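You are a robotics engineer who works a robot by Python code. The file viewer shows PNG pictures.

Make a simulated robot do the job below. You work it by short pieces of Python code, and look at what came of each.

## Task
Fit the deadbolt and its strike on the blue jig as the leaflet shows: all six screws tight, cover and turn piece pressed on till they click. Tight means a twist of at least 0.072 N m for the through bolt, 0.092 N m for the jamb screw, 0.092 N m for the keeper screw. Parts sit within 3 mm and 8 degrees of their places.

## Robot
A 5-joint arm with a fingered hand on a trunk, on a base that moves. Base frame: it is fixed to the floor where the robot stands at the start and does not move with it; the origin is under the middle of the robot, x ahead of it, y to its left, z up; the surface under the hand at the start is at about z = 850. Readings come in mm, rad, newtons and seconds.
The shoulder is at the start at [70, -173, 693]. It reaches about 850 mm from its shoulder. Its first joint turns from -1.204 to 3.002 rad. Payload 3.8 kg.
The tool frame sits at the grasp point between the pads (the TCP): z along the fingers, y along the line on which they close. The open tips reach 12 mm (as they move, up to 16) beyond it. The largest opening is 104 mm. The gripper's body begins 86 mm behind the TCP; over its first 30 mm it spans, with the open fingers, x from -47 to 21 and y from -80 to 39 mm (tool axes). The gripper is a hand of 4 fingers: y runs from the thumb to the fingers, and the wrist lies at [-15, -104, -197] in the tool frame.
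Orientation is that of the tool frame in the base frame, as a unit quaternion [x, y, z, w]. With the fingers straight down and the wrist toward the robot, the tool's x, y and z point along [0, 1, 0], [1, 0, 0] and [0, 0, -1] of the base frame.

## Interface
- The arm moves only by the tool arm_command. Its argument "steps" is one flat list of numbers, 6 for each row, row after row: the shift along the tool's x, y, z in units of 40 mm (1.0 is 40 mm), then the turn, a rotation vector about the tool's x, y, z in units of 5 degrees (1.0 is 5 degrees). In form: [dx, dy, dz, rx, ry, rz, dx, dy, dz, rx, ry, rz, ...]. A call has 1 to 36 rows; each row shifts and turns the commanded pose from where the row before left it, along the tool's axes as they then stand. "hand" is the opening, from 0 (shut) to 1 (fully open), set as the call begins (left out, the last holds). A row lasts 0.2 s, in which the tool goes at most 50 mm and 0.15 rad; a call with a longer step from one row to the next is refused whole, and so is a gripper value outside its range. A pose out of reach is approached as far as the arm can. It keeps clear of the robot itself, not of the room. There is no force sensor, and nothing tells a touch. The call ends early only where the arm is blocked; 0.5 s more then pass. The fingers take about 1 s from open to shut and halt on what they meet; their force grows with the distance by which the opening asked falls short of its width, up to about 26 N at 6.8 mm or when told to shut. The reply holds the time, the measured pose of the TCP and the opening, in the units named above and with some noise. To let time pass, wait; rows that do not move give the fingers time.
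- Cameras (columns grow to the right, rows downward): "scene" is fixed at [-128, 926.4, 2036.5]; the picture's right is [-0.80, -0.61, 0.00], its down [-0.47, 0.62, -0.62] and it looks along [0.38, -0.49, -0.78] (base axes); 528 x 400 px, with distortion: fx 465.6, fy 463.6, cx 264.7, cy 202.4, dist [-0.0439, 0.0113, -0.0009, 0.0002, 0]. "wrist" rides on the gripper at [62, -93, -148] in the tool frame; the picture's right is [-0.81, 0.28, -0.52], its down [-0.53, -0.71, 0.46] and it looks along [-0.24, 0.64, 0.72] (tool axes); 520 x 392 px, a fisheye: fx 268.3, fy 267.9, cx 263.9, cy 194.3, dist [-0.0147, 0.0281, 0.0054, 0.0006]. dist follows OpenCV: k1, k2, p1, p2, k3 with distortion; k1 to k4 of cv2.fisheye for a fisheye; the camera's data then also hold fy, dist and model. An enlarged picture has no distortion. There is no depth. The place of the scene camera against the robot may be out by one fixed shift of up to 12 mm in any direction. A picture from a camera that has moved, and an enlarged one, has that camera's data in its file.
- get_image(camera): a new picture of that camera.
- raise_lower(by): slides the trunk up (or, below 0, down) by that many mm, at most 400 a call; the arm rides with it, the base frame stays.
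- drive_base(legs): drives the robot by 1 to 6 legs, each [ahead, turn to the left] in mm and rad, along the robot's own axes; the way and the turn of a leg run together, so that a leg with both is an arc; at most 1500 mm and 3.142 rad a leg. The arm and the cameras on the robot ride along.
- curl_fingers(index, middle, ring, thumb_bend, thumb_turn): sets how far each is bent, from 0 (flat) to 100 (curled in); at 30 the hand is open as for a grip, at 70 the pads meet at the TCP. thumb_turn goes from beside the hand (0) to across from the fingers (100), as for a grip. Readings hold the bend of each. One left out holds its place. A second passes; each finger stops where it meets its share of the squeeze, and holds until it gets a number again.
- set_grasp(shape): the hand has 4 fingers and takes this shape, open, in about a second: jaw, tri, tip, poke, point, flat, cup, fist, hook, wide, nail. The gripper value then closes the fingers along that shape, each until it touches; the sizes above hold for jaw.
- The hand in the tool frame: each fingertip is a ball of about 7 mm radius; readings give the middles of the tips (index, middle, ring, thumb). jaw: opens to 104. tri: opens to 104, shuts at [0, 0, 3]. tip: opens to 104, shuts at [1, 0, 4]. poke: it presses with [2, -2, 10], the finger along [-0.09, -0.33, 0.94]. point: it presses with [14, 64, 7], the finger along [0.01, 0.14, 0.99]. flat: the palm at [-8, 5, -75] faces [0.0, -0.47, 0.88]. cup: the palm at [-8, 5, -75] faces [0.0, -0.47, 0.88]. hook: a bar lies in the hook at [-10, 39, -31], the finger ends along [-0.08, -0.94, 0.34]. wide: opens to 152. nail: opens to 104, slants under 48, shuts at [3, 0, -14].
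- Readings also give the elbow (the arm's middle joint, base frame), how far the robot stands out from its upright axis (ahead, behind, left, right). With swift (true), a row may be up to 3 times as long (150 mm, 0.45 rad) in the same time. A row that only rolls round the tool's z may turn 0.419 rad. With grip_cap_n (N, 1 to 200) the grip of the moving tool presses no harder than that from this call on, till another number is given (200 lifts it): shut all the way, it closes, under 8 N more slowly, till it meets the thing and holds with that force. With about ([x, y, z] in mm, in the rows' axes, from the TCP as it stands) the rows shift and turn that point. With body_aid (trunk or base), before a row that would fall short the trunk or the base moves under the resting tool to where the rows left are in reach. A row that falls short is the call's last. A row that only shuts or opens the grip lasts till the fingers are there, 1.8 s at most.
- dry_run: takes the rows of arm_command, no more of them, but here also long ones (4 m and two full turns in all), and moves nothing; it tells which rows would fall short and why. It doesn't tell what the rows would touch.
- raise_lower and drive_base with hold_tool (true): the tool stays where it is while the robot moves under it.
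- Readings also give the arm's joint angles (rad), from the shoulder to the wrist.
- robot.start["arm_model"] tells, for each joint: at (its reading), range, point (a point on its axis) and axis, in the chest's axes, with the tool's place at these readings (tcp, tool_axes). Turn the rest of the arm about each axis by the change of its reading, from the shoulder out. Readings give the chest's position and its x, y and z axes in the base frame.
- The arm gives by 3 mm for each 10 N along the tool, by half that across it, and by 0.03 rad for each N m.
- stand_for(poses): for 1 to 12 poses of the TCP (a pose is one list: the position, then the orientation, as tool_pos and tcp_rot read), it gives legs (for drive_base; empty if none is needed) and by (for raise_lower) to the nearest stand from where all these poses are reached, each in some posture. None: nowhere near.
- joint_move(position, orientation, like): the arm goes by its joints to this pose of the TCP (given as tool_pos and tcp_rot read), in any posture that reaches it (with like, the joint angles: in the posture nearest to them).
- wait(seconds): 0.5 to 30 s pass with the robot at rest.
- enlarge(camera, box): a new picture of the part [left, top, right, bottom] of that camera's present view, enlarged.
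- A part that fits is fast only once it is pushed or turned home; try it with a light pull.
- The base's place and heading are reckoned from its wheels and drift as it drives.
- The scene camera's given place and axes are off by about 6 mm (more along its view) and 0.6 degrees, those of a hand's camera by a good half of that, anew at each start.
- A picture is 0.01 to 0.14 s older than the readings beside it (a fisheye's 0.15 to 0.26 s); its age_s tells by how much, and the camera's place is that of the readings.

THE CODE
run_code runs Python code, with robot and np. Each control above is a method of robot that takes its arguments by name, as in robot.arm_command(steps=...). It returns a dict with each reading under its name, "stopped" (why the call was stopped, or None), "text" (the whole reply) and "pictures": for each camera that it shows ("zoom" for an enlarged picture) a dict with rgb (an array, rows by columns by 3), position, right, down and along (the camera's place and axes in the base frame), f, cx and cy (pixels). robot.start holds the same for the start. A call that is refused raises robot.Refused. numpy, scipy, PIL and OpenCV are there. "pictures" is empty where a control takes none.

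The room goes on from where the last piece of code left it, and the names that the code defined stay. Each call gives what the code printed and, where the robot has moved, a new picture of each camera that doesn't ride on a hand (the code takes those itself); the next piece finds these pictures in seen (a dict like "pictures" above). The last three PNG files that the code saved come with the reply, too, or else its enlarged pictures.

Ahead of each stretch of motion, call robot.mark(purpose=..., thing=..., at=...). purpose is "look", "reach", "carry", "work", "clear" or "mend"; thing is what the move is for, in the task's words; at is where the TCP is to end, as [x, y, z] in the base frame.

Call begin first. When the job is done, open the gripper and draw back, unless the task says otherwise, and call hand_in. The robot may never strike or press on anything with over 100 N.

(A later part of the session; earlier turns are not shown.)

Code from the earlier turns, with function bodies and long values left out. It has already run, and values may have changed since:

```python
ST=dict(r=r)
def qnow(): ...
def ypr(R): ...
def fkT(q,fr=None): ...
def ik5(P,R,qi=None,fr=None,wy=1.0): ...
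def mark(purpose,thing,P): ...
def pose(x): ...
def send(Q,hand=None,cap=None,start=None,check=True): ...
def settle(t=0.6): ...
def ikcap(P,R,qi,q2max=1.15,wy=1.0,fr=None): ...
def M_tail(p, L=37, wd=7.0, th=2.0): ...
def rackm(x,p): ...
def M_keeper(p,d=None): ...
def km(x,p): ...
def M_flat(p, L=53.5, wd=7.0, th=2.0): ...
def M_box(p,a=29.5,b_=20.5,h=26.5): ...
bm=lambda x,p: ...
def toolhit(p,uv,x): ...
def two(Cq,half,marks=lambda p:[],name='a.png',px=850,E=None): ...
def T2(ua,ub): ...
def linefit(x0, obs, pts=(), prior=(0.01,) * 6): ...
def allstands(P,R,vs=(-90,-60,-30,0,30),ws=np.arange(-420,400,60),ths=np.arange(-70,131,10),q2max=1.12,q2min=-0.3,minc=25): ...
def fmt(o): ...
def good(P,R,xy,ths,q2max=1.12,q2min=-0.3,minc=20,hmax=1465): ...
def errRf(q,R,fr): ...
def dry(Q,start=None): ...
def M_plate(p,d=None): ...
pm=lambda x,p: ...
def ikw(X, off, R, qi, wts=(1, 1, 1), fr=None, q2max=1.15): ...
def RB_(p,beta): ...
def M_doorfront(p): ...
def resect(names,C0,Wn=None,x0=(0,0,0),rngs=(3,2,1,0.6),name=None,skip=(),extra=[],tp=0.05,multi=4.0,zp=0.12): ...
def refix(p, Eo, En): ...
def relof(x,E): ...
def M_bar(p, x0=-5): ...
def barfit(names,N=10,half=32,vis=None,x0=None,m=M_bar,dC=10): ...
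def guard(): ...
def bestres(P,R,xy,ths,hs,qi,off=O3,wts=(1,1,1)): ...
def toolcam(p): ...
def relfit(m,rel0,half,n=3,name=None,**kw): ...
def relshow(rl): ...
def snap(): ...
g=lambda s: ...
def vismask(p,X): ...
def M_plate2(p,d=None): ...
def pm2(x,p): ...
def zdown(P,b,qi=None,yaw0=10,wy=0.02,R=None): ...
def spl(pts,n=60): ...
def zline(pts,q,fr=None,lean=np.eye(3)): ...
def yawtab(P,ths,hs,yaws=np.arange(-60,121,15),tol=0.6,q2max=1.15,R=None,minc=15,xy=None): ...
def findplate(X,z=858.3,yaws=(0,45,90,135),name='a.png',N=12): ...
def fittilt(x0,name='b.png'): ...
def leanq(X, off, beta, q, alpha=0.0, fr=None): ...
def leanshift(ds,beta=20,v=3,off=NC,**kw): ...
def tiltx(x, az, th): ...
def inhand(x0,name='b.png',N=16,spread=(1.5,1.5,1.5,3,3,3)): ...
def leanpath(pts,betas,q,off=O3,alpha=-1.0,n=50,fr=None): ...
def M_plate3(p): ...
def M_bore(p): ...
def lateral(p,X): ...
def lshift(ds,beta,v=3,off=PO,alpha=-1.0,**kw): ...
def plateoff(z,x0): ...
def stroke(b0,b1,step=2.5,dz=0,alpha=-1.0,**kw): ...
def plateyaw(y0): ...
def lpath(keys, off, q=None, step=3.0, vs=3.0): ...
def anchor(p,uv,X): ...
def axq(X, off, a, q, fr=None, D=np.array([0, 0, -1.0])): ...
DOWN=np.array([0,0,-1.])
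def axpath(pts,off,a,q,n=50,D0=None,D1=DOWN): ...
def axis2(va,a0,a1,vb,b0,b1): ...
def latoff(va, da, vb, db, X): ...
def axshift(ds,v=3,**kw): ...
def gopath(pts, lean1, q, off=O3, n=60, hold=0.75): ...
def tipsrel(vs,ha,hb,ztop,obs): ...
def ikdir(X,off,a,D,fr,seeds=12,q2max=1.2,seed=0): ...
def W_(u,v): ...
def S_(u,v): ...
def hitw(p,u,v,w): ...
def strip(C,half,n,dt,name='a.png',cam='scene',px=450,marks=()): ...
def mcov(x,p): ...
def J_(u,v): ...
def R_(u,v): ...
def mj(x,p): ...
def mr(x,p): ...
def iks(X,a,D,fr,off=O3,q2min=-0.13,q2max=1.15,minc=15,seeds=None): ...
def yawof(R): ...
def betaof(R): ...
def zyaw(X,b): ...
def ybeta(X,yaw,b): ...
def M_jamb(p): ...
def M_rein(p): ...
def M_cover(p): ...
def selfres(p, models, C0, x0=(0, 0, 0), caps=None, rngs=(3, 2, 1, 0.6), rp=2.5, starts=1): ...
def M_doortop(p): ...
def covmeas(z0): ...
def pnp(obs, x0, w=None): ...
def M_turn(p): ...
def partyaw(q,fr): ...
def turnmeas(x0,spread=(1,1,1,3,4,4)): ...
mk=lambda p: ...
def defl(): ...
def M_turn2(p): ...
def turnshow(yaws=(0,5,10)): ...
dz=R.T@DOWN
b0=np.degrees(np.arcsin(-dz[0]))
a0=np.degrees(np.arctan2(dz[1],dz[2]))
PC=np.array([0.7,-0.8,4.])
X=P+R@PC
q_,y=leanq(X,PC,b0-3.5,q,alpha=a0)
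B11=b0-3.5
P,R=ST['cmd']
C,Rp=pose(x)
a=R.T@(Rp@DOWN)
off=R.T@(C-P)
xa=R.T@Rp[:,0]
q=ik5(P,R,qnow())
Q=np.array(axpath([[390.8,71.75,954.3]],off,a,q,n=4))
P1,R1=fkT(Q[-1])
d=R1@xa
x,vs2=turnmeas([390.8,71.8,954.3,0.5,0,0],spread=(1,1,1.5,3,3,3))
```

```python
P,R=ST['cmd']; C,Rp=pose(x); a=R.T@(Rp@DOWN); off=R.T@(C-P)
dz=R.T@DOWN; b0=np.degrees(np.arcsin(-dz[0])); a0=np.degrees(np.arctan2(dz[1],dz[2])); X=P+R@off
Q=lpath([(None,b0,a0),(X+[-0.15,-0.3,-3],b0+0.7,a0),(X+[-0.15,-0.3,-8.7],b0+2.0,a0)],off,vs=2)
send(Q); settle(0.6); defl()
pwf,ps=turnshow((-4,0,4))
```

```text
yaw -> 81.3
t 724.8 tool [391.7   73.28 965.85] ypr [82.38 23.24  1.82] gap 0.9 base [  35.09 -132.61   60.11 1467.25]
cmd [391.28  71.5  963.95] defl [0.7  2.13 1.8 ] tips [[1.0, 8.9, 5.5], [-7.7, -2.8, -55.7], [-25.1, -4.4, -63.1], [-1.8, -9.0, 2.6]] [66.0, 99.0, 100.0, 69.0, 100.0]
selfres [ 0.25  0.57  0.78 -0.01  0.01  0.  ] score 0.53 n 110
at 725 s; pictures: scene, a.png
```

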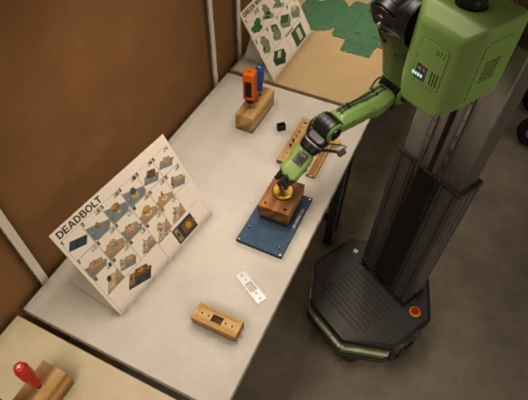

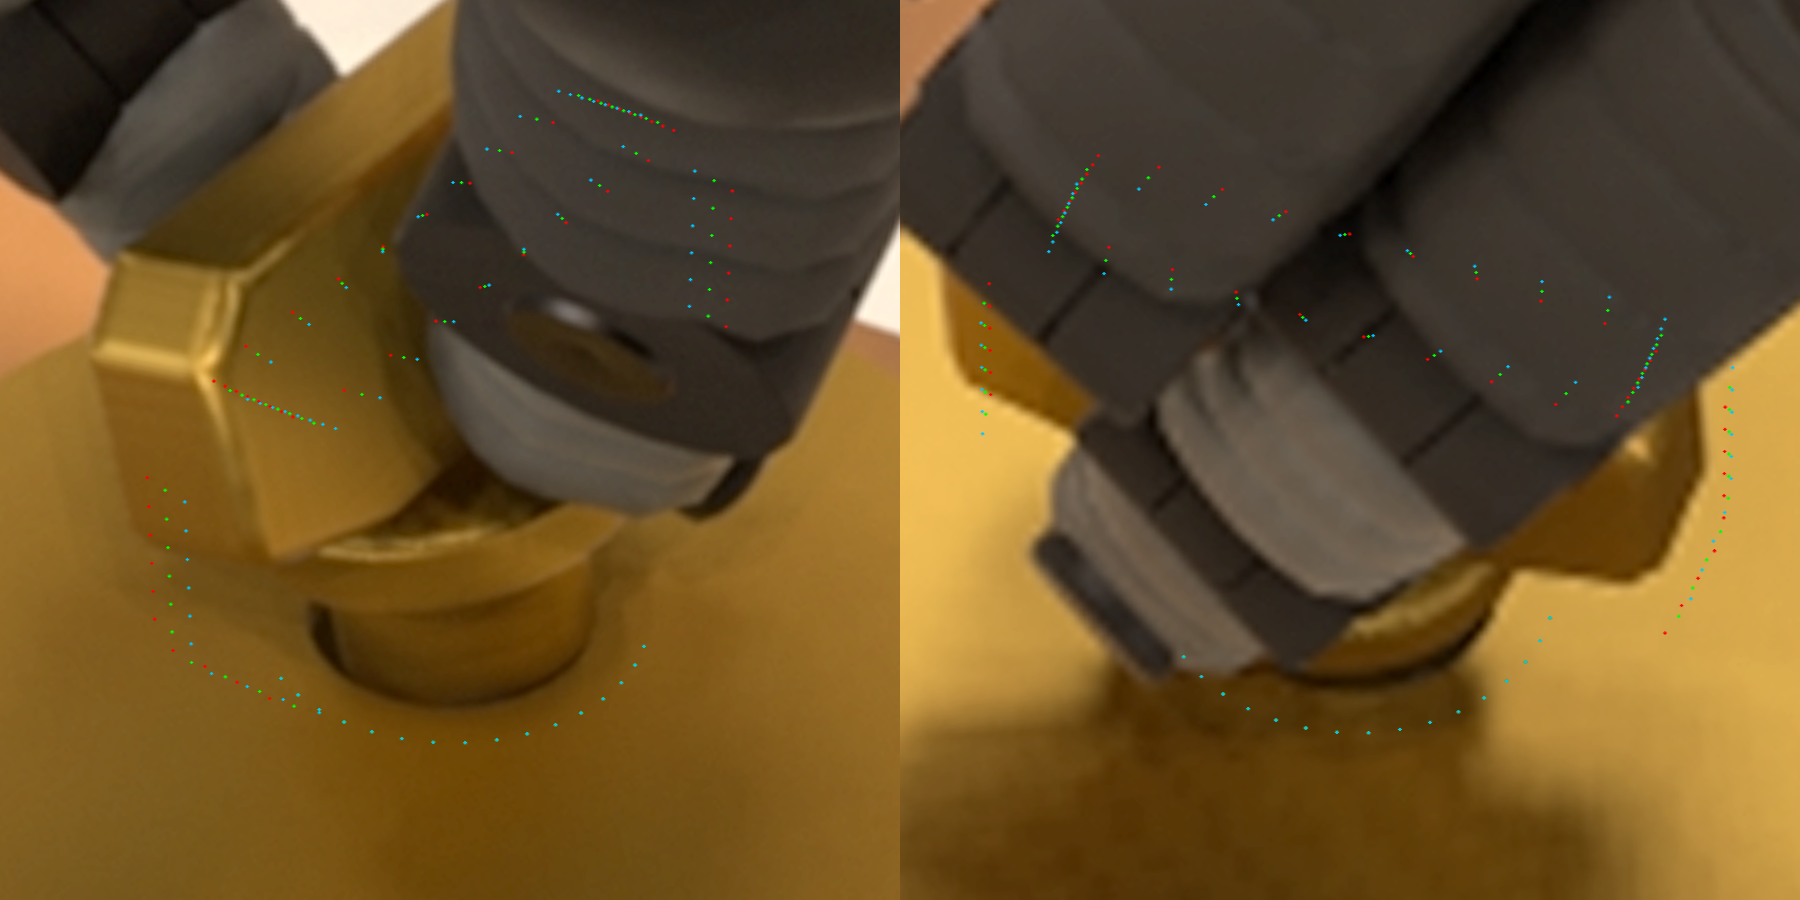

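```python
x,vs2=turnmeas([391,72,952,3,-10,3],spread=(1,1,1.5,4,4,4))
vs=two([390.8,71.7,947],11,px=900,name='b.png')
```

```text
selfres [ 0.27  0.57  0.78 -0.    0.02 -0.  ] score 0.53 n 110
  score 0.477 [391.1   72.31 951.82   0.79 -11.41  -0.9 ]
  score 0.472 [391.01  72.22 951.93   0.68 -11.4   -0.95]
  score 0.468 [391.2   72.44 951.64   0.52 -11.13  -0.74]
at 725 s; pictures: a.png, b.png
```

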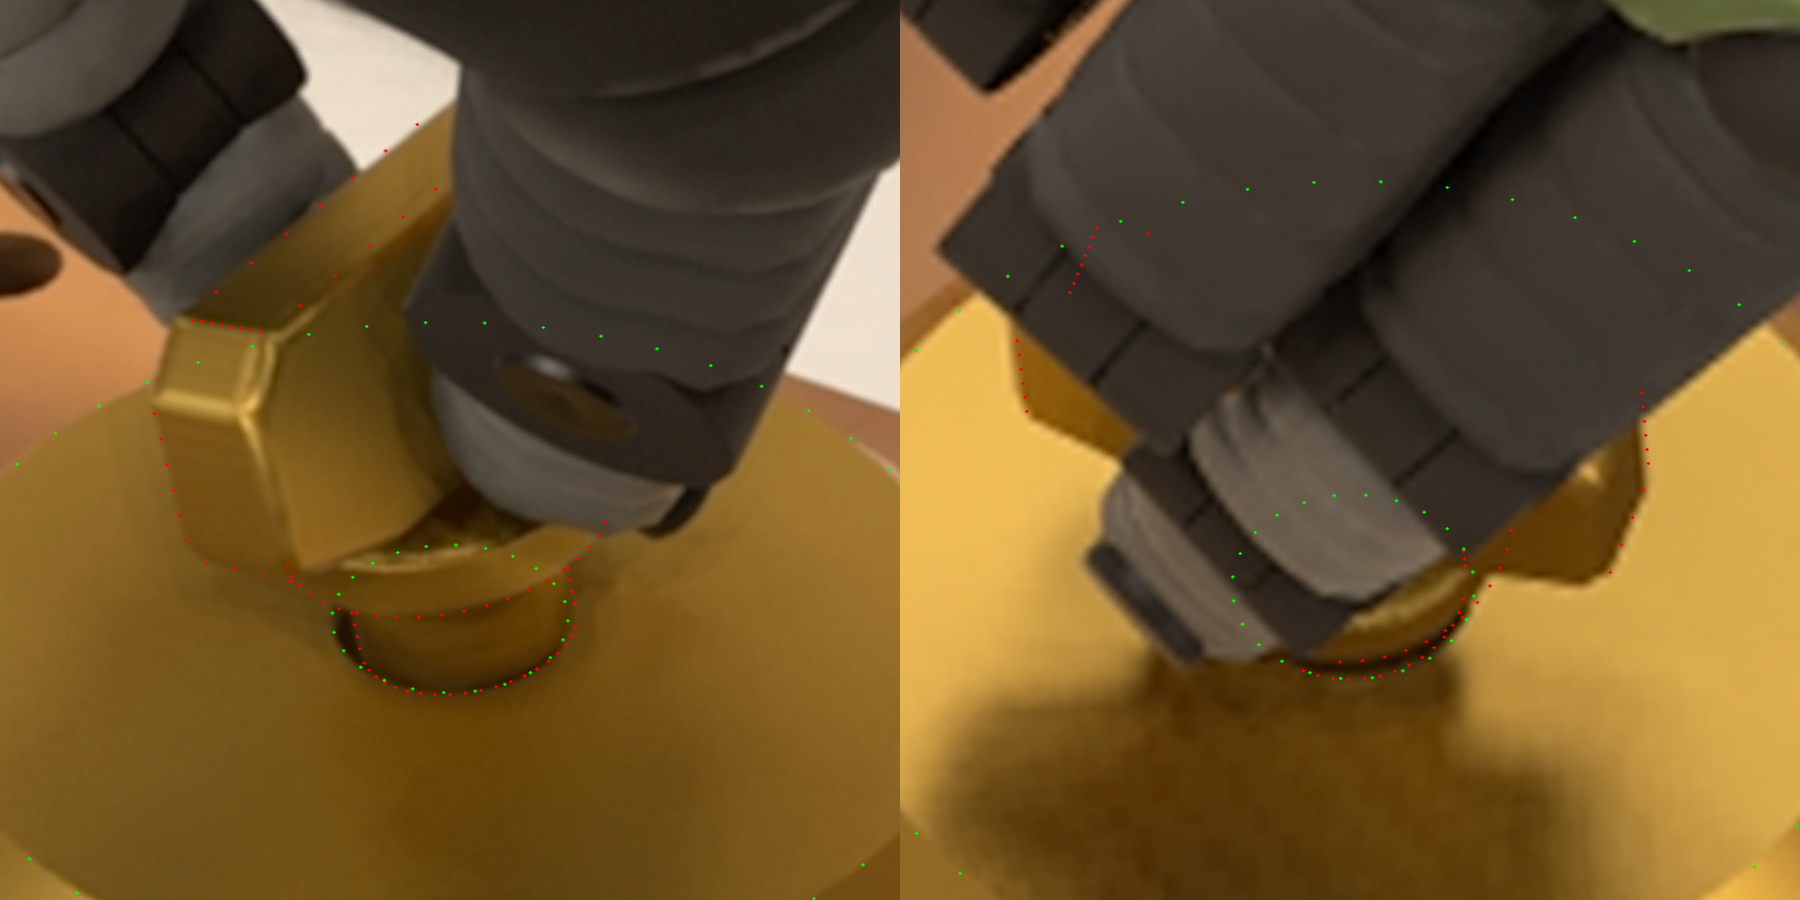

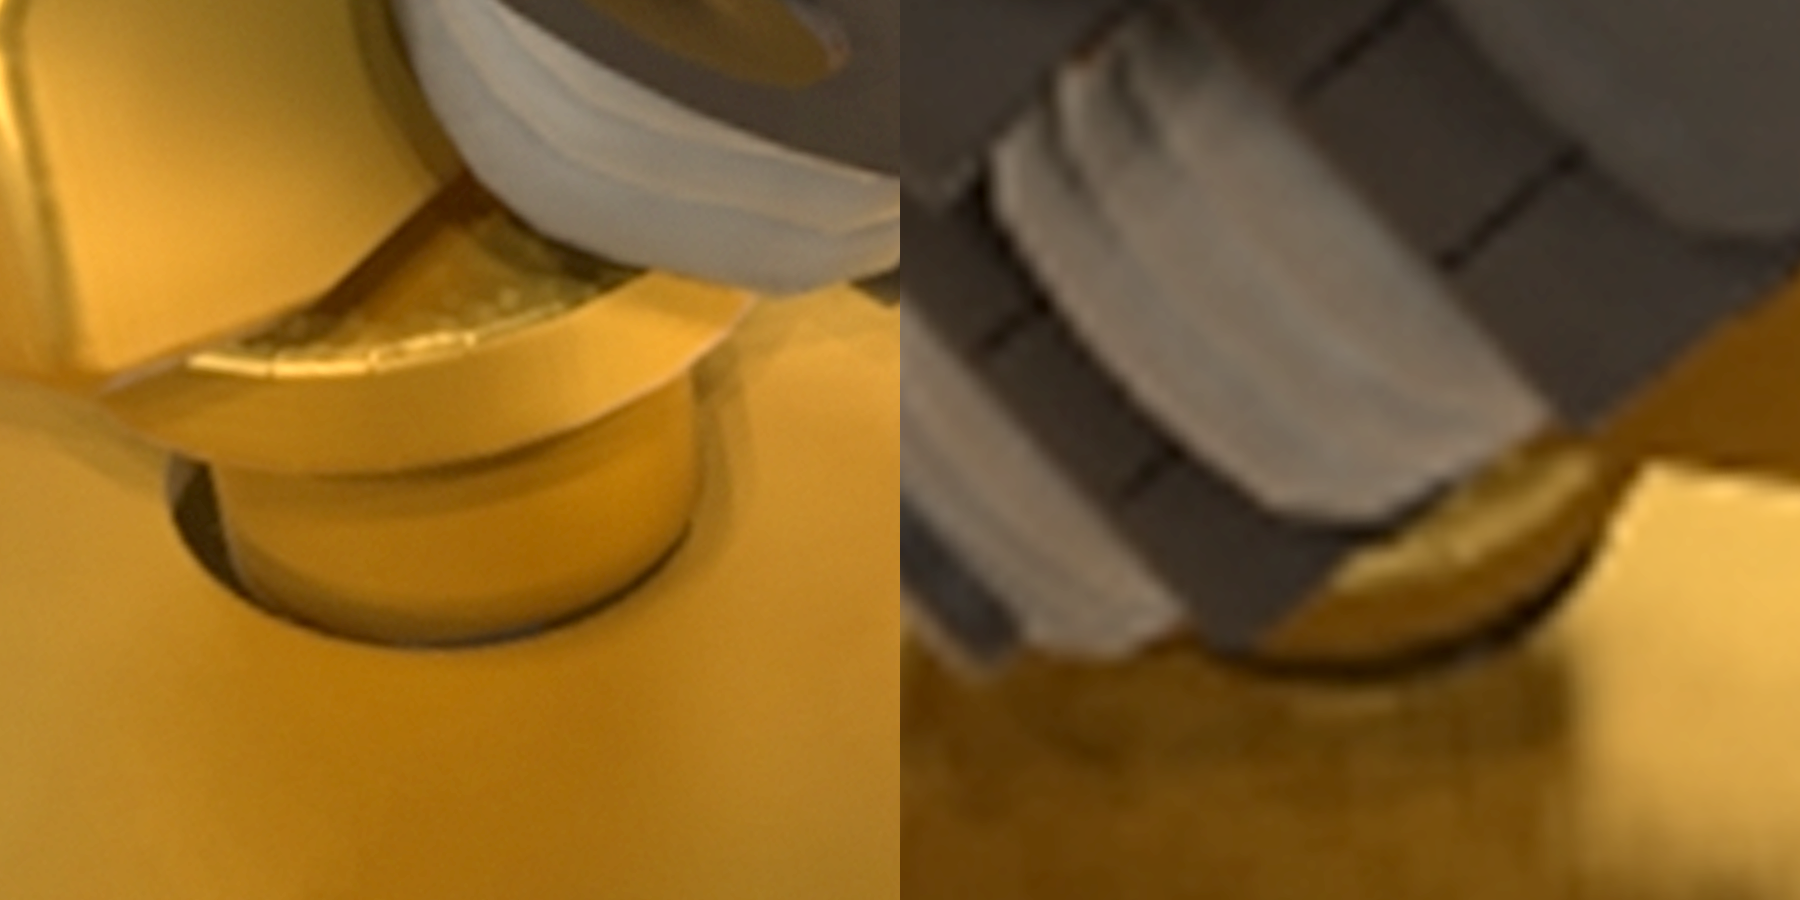

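```python
axshift([[0,0.5,7.8]],v=2.5); settle(0.6); defl()
x,vs2=turnmeas([391,72,954,0,-3,0],spread=(1,1,1.5,4,4,4))
vs=two([390.8,71.7,947],11,px=900,name='b.png')
```

```text
t 726.6 tool [391.88  72.63 971.85] ypr [82.5  23.16  1.97] gap 1.6 base [  34.56 -133.22   60.1  1466.55]
cmd [391.28  72.   971.75] defl [0.62 0.73 0.1 ] tips [[1.0, 8.5, 5.2], [-7.7, -2.8, -55.7], [-25.1, -4.4, -63.1], [0.2, -10.0, 2.8]] [67.0, 99.0, 100.0, 68.0, 100.0]
selfres [-0.99  1.97  0.6  -0.01  0.02  0.  ] score 0.54 n 112
  score 0.459 [390.25  72.19 955.24  -5.12  -4.    -0.26]
  score 0.454 [390.21  72.29 955.12  -4.95  -3.59  -0.04]
  score 0.453 [390.29  72.17 955.24  -5.37  -3.48  -0.42]
at 727 s; pictures: scene, a.png, b.png
```

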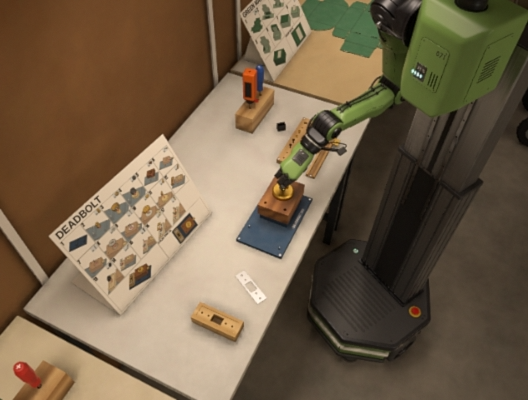

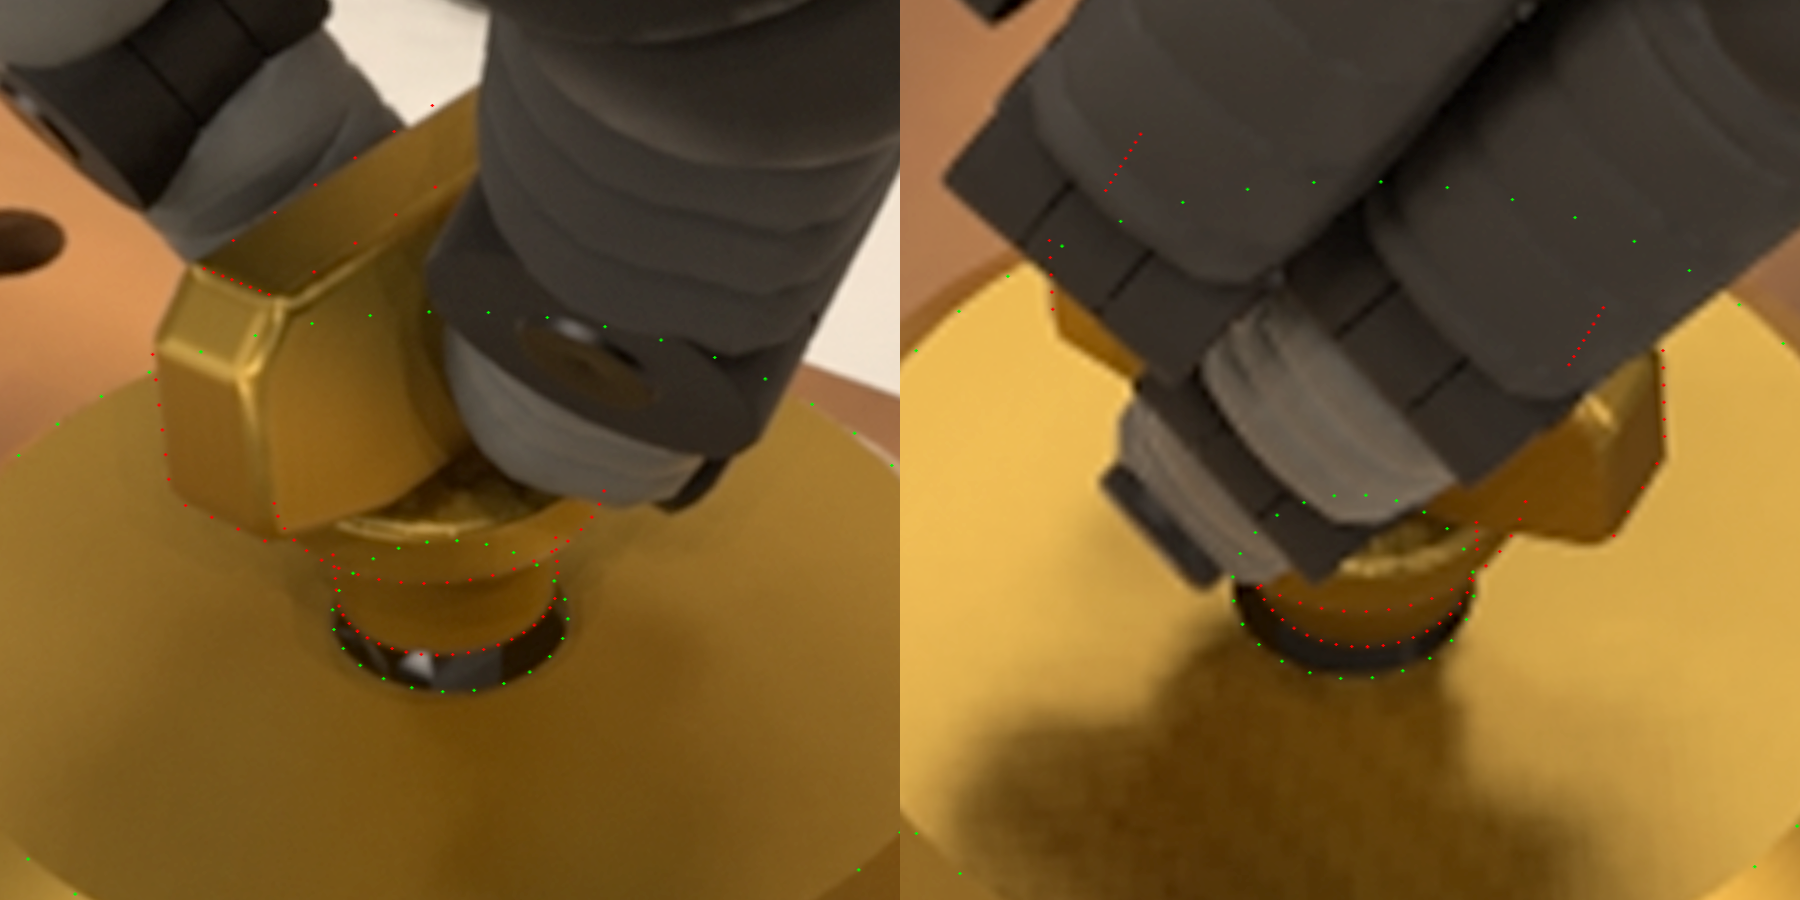

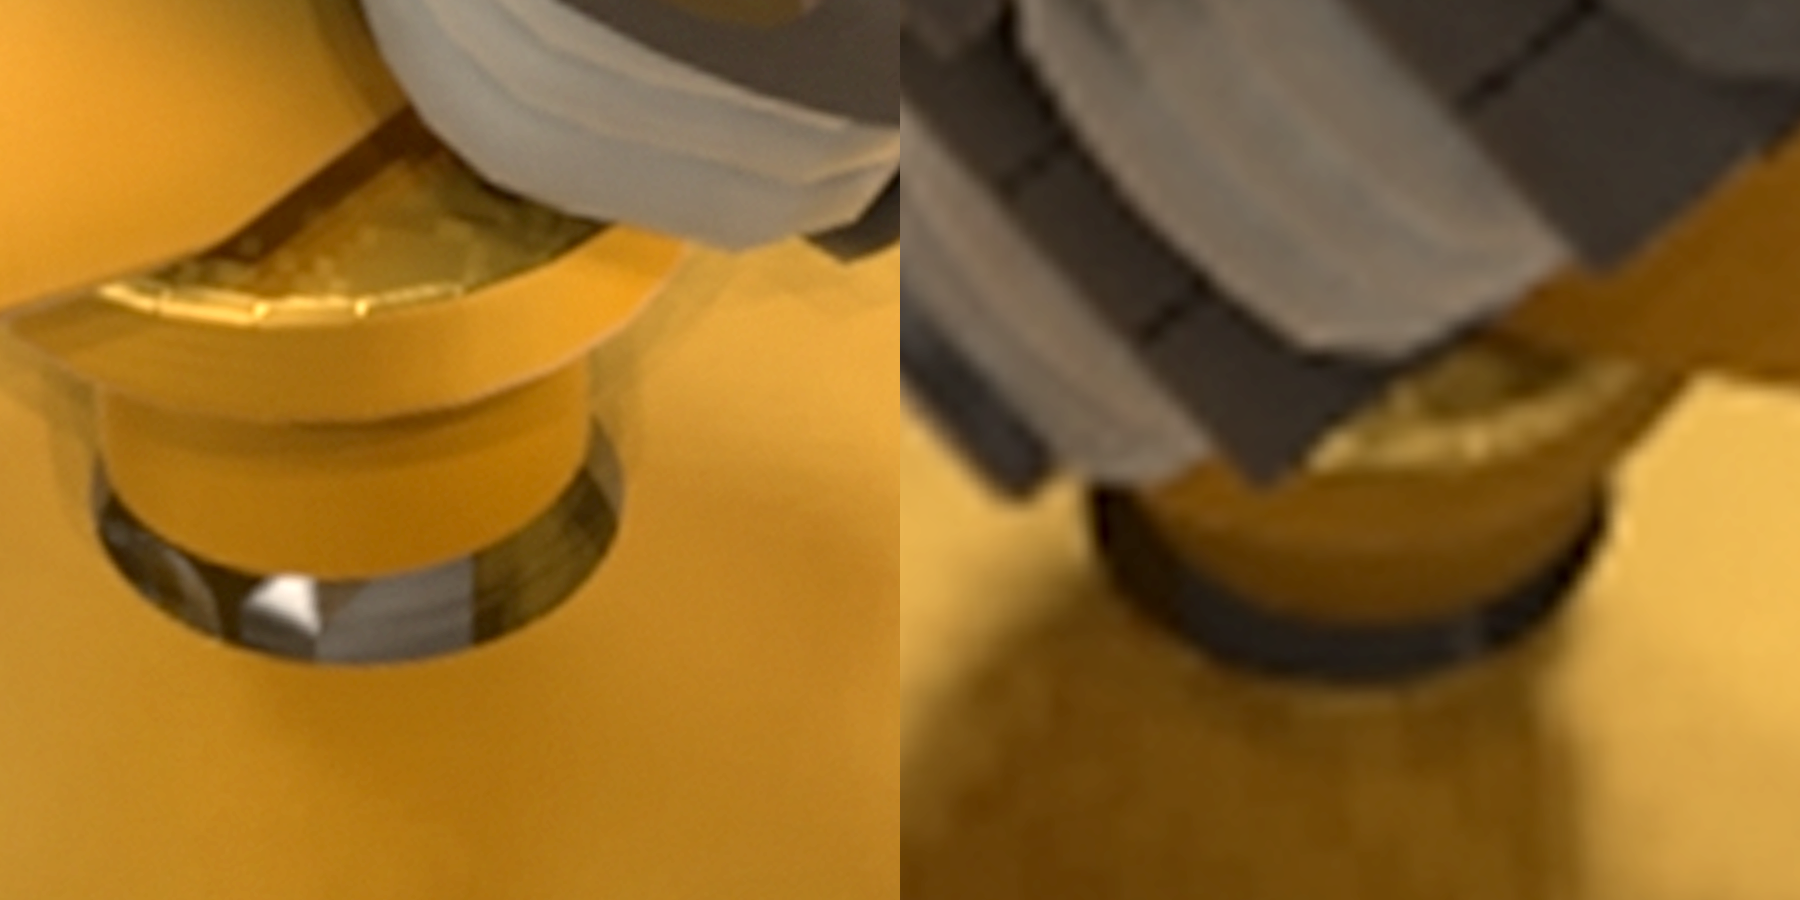

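```python
d=latoff(vs[0],-13,vs[1],24,np.array([390.8,71.7,947])); print(d)
P,R=ST['cmd']; C,Rp=pose(x); a=R.T@(Rp@DOWN); off=R.T@(C+Rp@[0,0,-7]-P)
dz=R.T@DOWN; b0=np.degrees(np.arcsin(-dz[0])); a0=np.degrees(np.arctan2(dz[1],dz[2])); X=P+R@off
Q=lpath([(None,b0,a0),(X+[-d[0],-d[1],-1.2],b0-2.0,a0)],off,vs=2,step=1)
send(Q); settle(0.6); defl()
vs=two([390.8,71.7,947],11,px=900,name='b.png')
```

```text
[-0.621 -0.02 ]
yaw -> 83.3
t 727.9 tool [391.53  72.39 970.55] ypr [84.28 24.74  2.29] gap 1.6 base [  34.52 -133.42   60.11 1466.55]
cmd [391.07  72.15 970.57] defl [ 0.45  0.24 -0.02] tips [[1.0, 8.5, 5.2], [-7.7, -2.8, -55.7], [-25.1, -4.4, -63.1], [0.2, -10.0, 2.8]] [67.0, 99.0, 100.0, 68.0, 100.0]
at 729 s; pictures: scene, b.png
```

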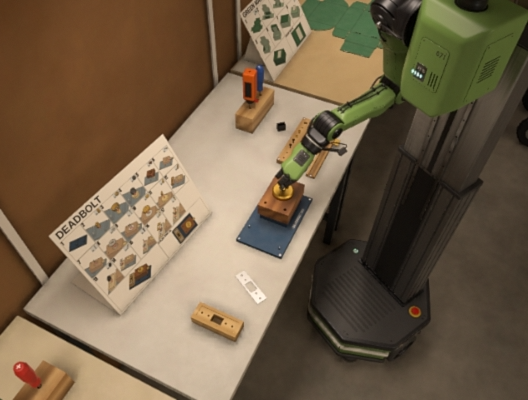

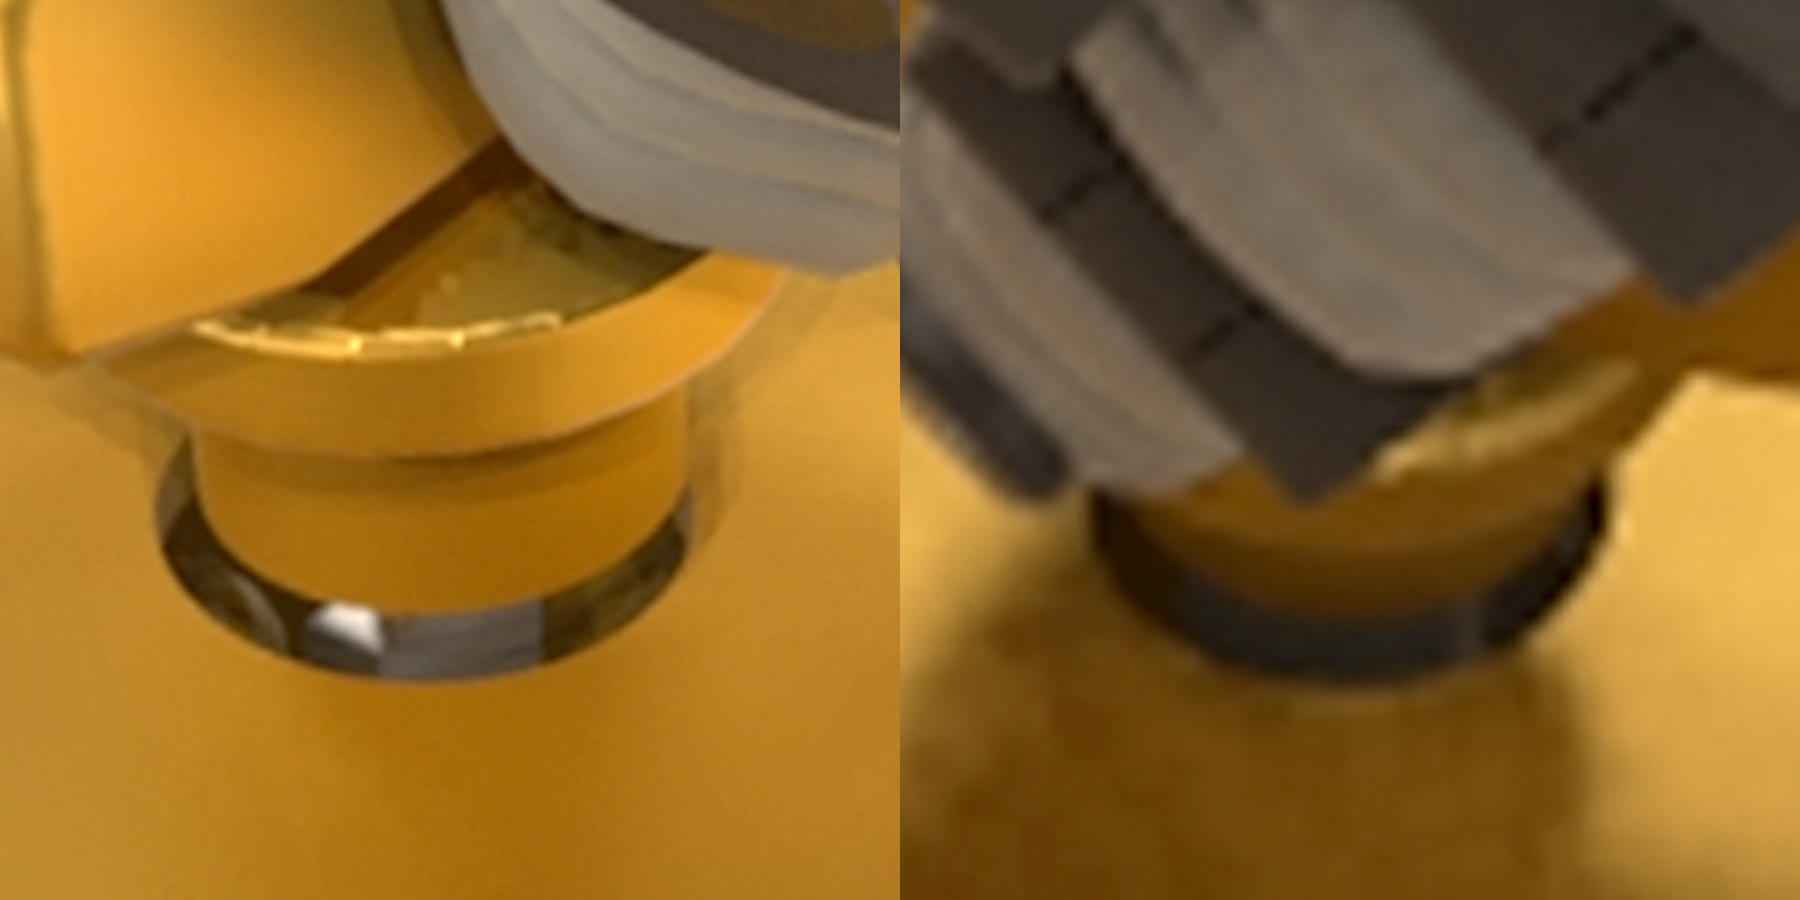

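```python
d=latoff(vs[0],19,vs[1],14,np.array([390.8,71.7,947])); print(d)
axshift([[-d[0],-d[1],-0.3],[0,0,-2.7]],v=1.5); settle(0.6); defl()
vs=two([390.8,71.7,947],11,px=900,name='b.png')
```

```text
[-0.12  -0.643]
t 729.5 tool [390.64  73.59 968.55] ypr [84.39 24.75  2.43] gap 1.7 base [  36.27 -134.38   60.11 1465.35]
cmd [391.19  72.8  967.57] defl [-0.37  0.66  0.88] tips [[0.7, 8.1, 4.2], [-7.7, -2.8, -55.7], [-25.1, -4.4, -63.1], [0.2, -10.0, 2.8]] [67.0, 99.0, 100.0, 68.0, 100.0]
at 730 s; pictures: scene, b.png
```

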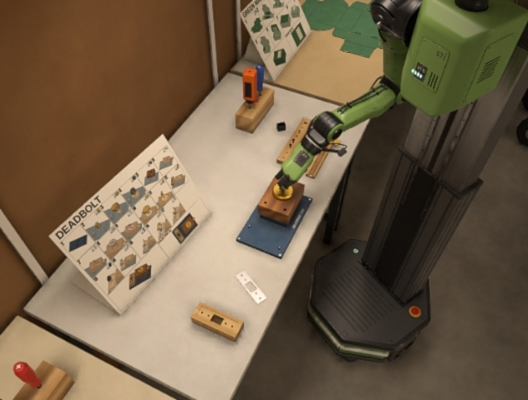

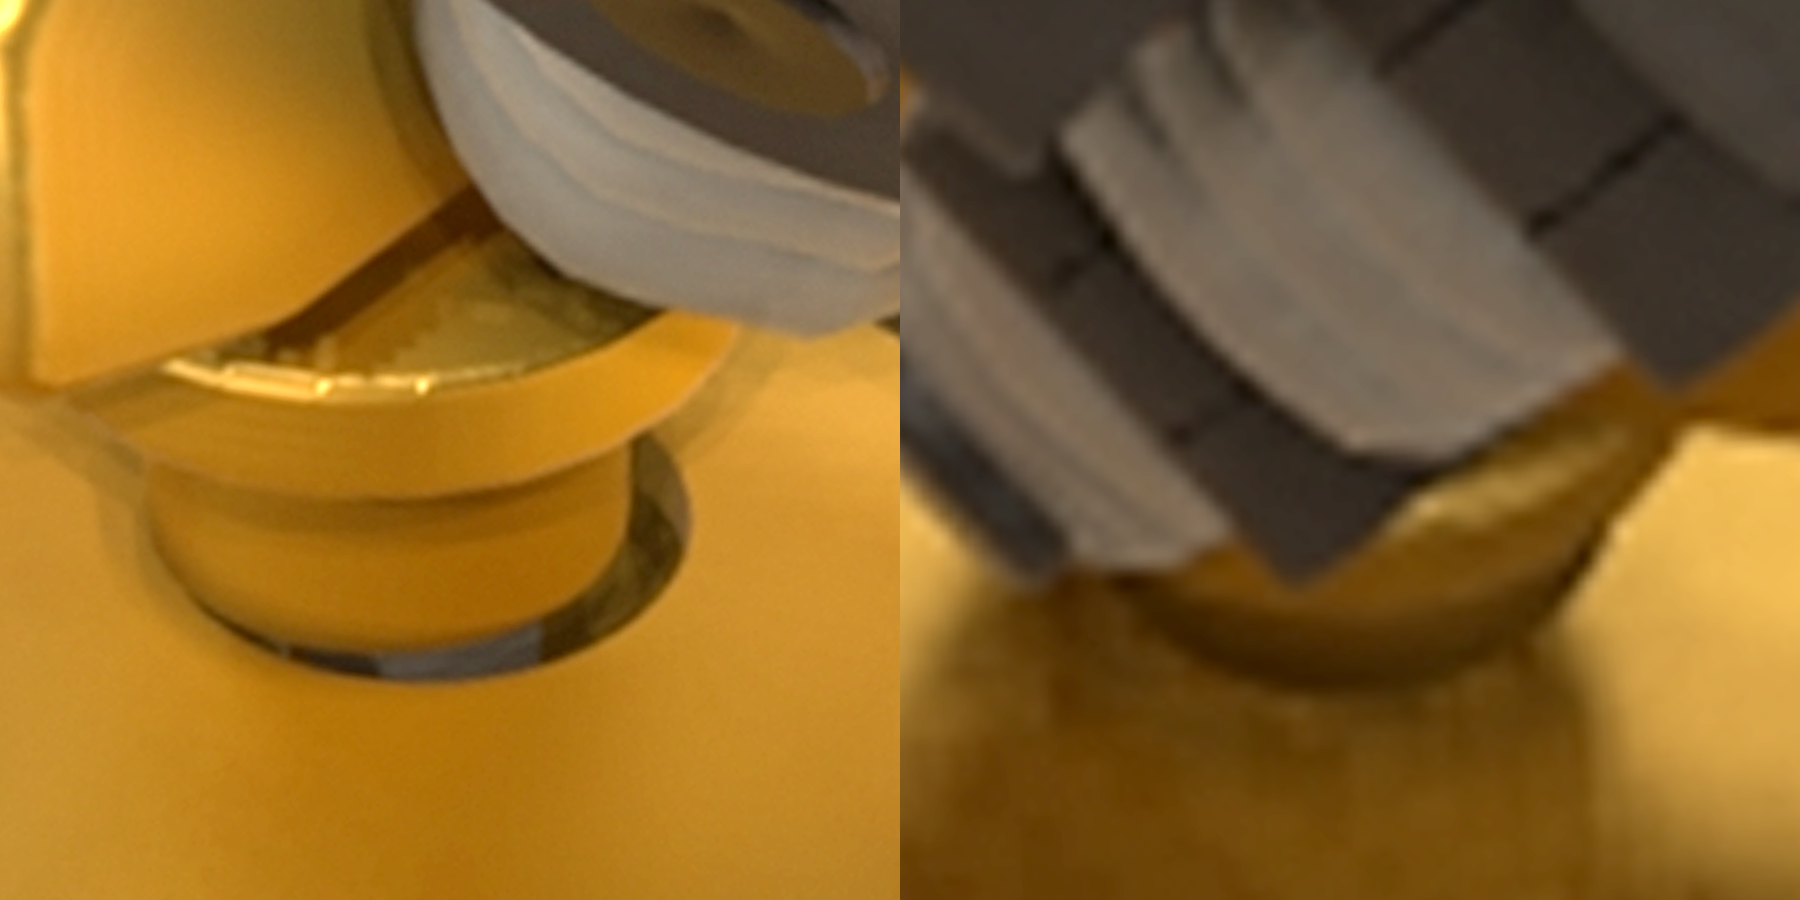

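```python
d=latoff(vs[0],-31,vs[1],12,np.array([390.8,71.7,947])); print(d)
axshift([[-d[0]*0.9,-d[1]*0.9,0.3]],v=1.5); settle(0.7); defl()
vs=two([390.8,71.7,947],11,px=900,name='b.png')
```

```text
[-0.528  0.558]
t 730.7 tool [392.06  72.49 968.45] ypr [84.39 24.75  2.43] gap 1.7 base [  36.42 -134.1    60.11 1465.25]
cmd [391.67  72.29 967.87] defl [0.37 0.1  0.48] tips [[0.7, 8.1, 4.2], [-7.7, -2.8, -55.7], [-25.1, -4.4, -63.1], [0.4, -10.8, 2.9]] [67.0, 99.0, 100.0, 68.0, 100.0]
at 731 s; pictures: scene, b.png
```

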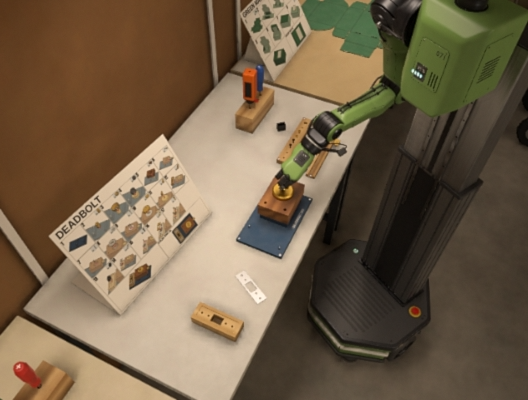

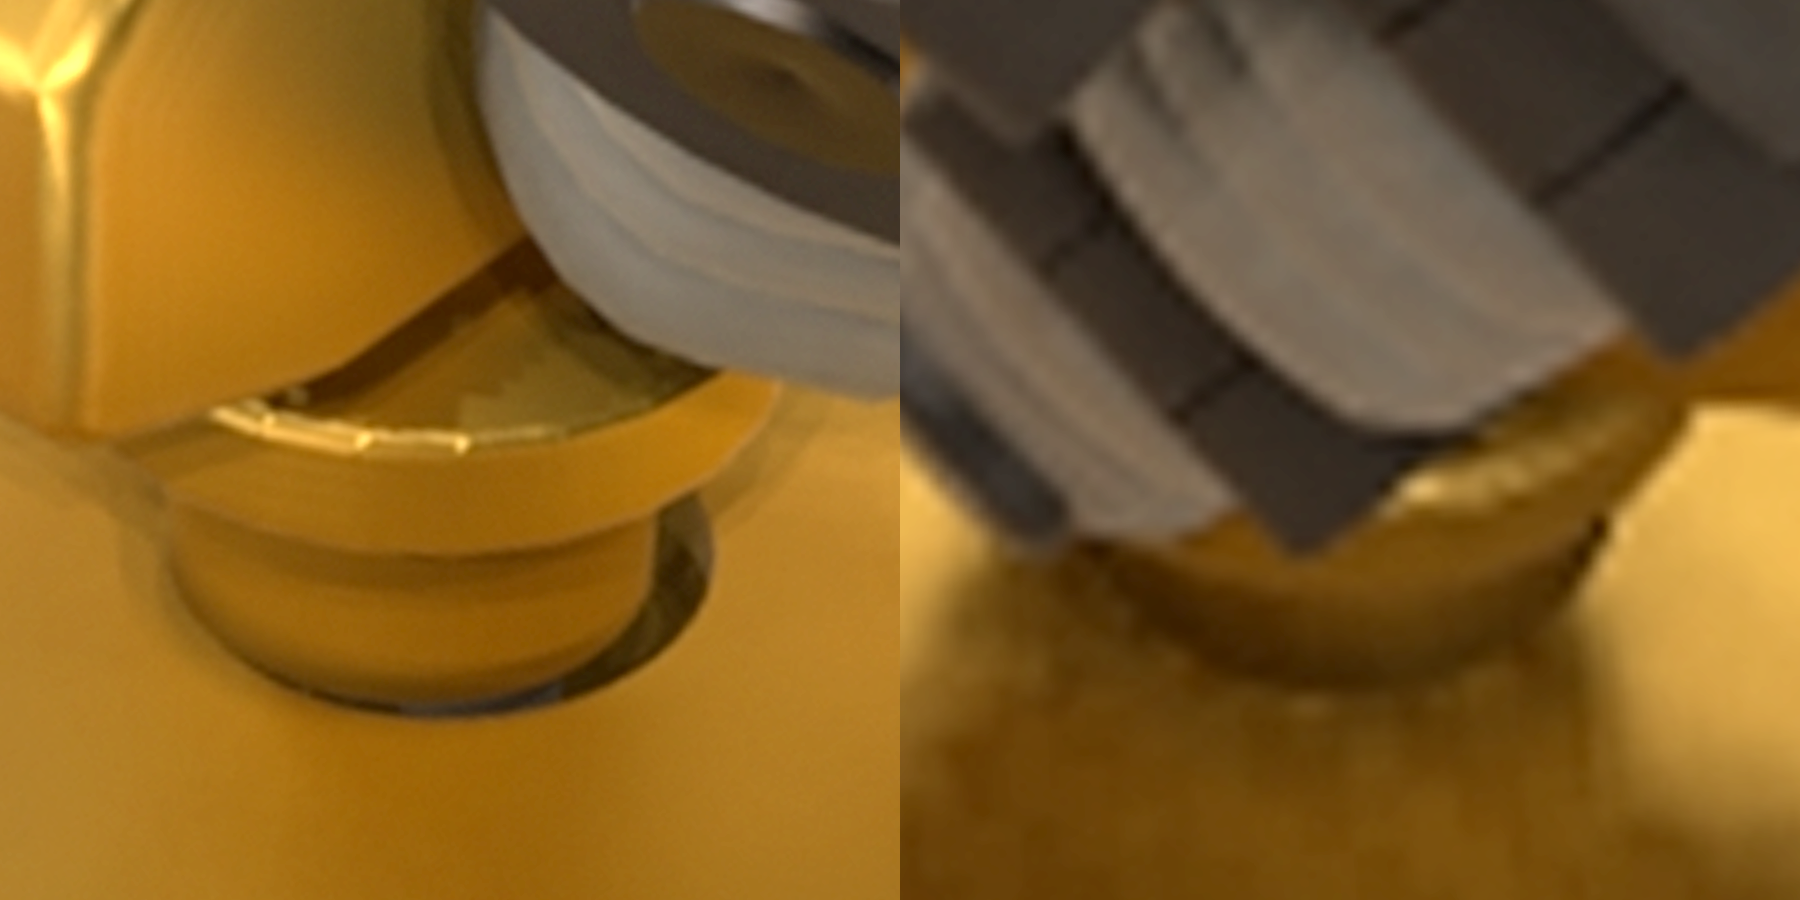

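```python
axshift([[0,0,1.0]],v=1.5); settle(0.7); defl()
vs=two([390.8,71.7,947],11,px=900,name='b.png')
```

```text
t 731.8 tool [391.49  74.24 968.05] ypr [84.39 24.85  2.41] gap 1.7 base [  36.54 -134.02   60.11 1465.25]
cmd [391.67  72.29 968.87] defl [-0.09  1.92 -0.62] tips [[0.7, 8.1, 4.2], [-7.7, -2.8, -55.7], [-25.1, -4.4, -63.1], [0.4, -10.8, 2.9]] [67.0, 99.0, 100.0, 68.0, 100.0]
at 733 s; pictures: scene, b.png
```

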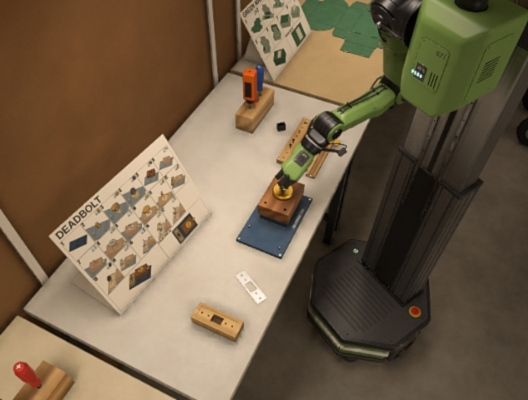

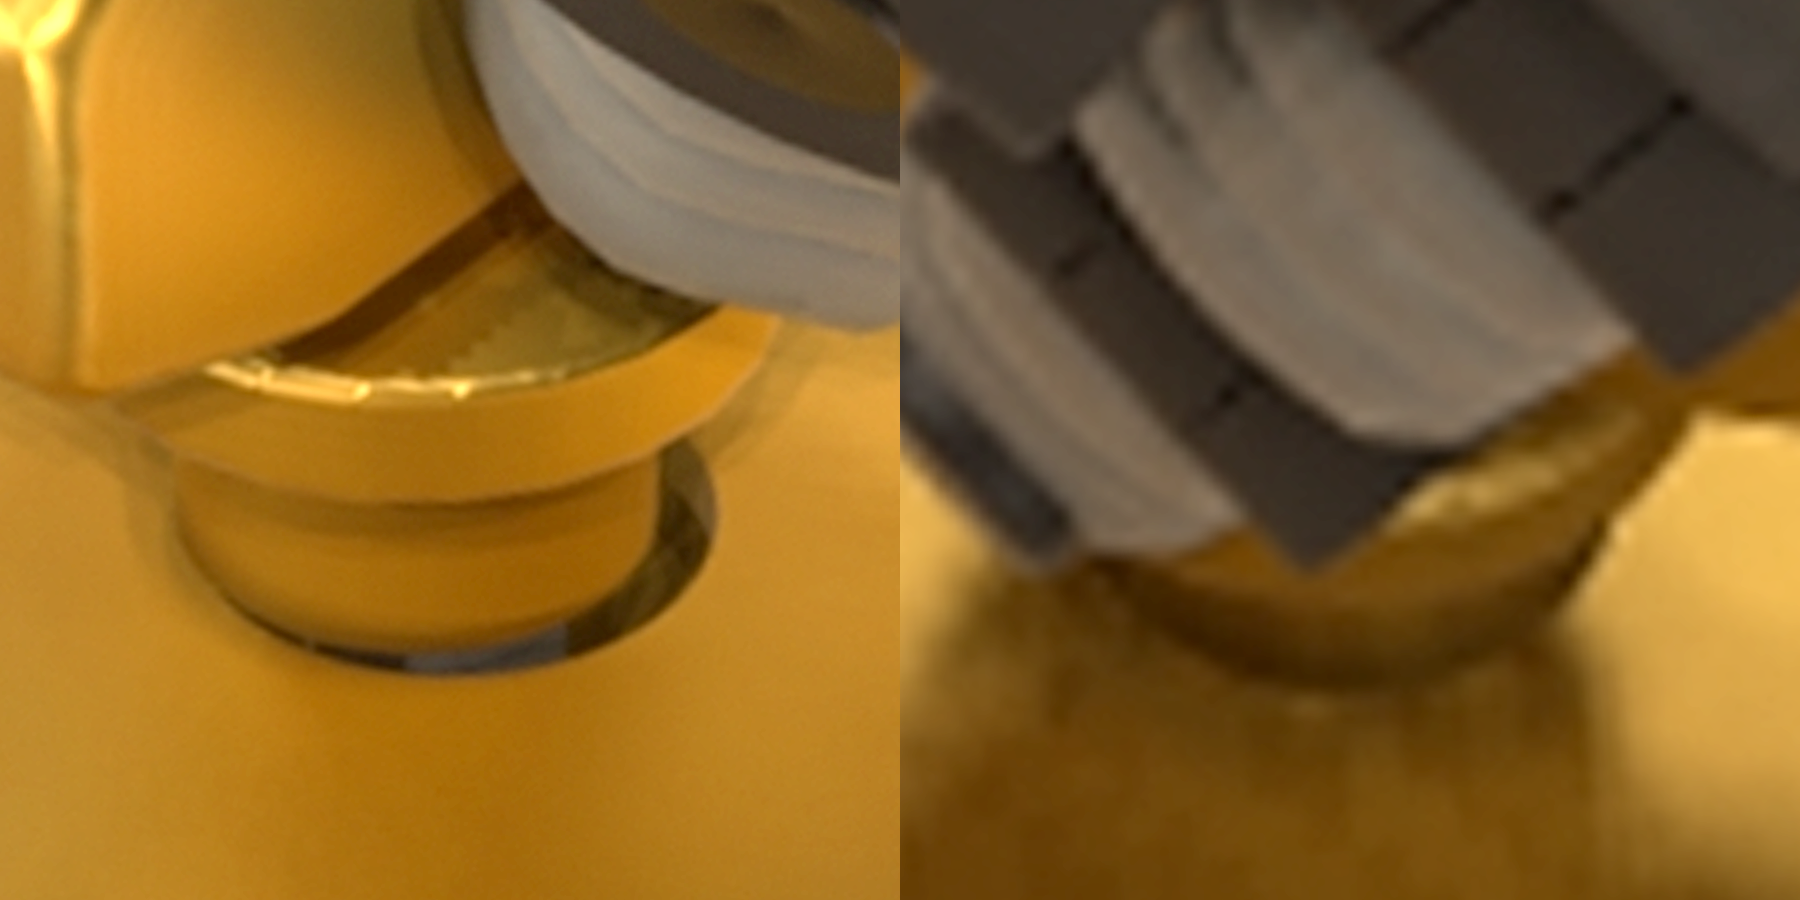

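```python
axshift([[0.4,-0.8,0.0]],v=1.5); settle(0.7); defl()
vs=two([390.8,71.7,947],11,px=900,name='b.png')
```

```text
t 732.9 tool [392.78  73.06 968.35] ypr [84.39 24.85  2.41] gap 1.6 base [  36.89 -132.26   60.11 1467.15]
cmd [392.07  71.49 968.87] defl [ 0.73  1.67 -0.52] tips [[0.7, 8.1, 4.2], [-7.7, -2.8, -55.7], [-25.1, -4.4, -63.1], [0.4, -10.8, 2.9]] [67.0, 99.0, 100.0, 68.0, 100.0]
at 734 s; pictures: scene, b.png
```

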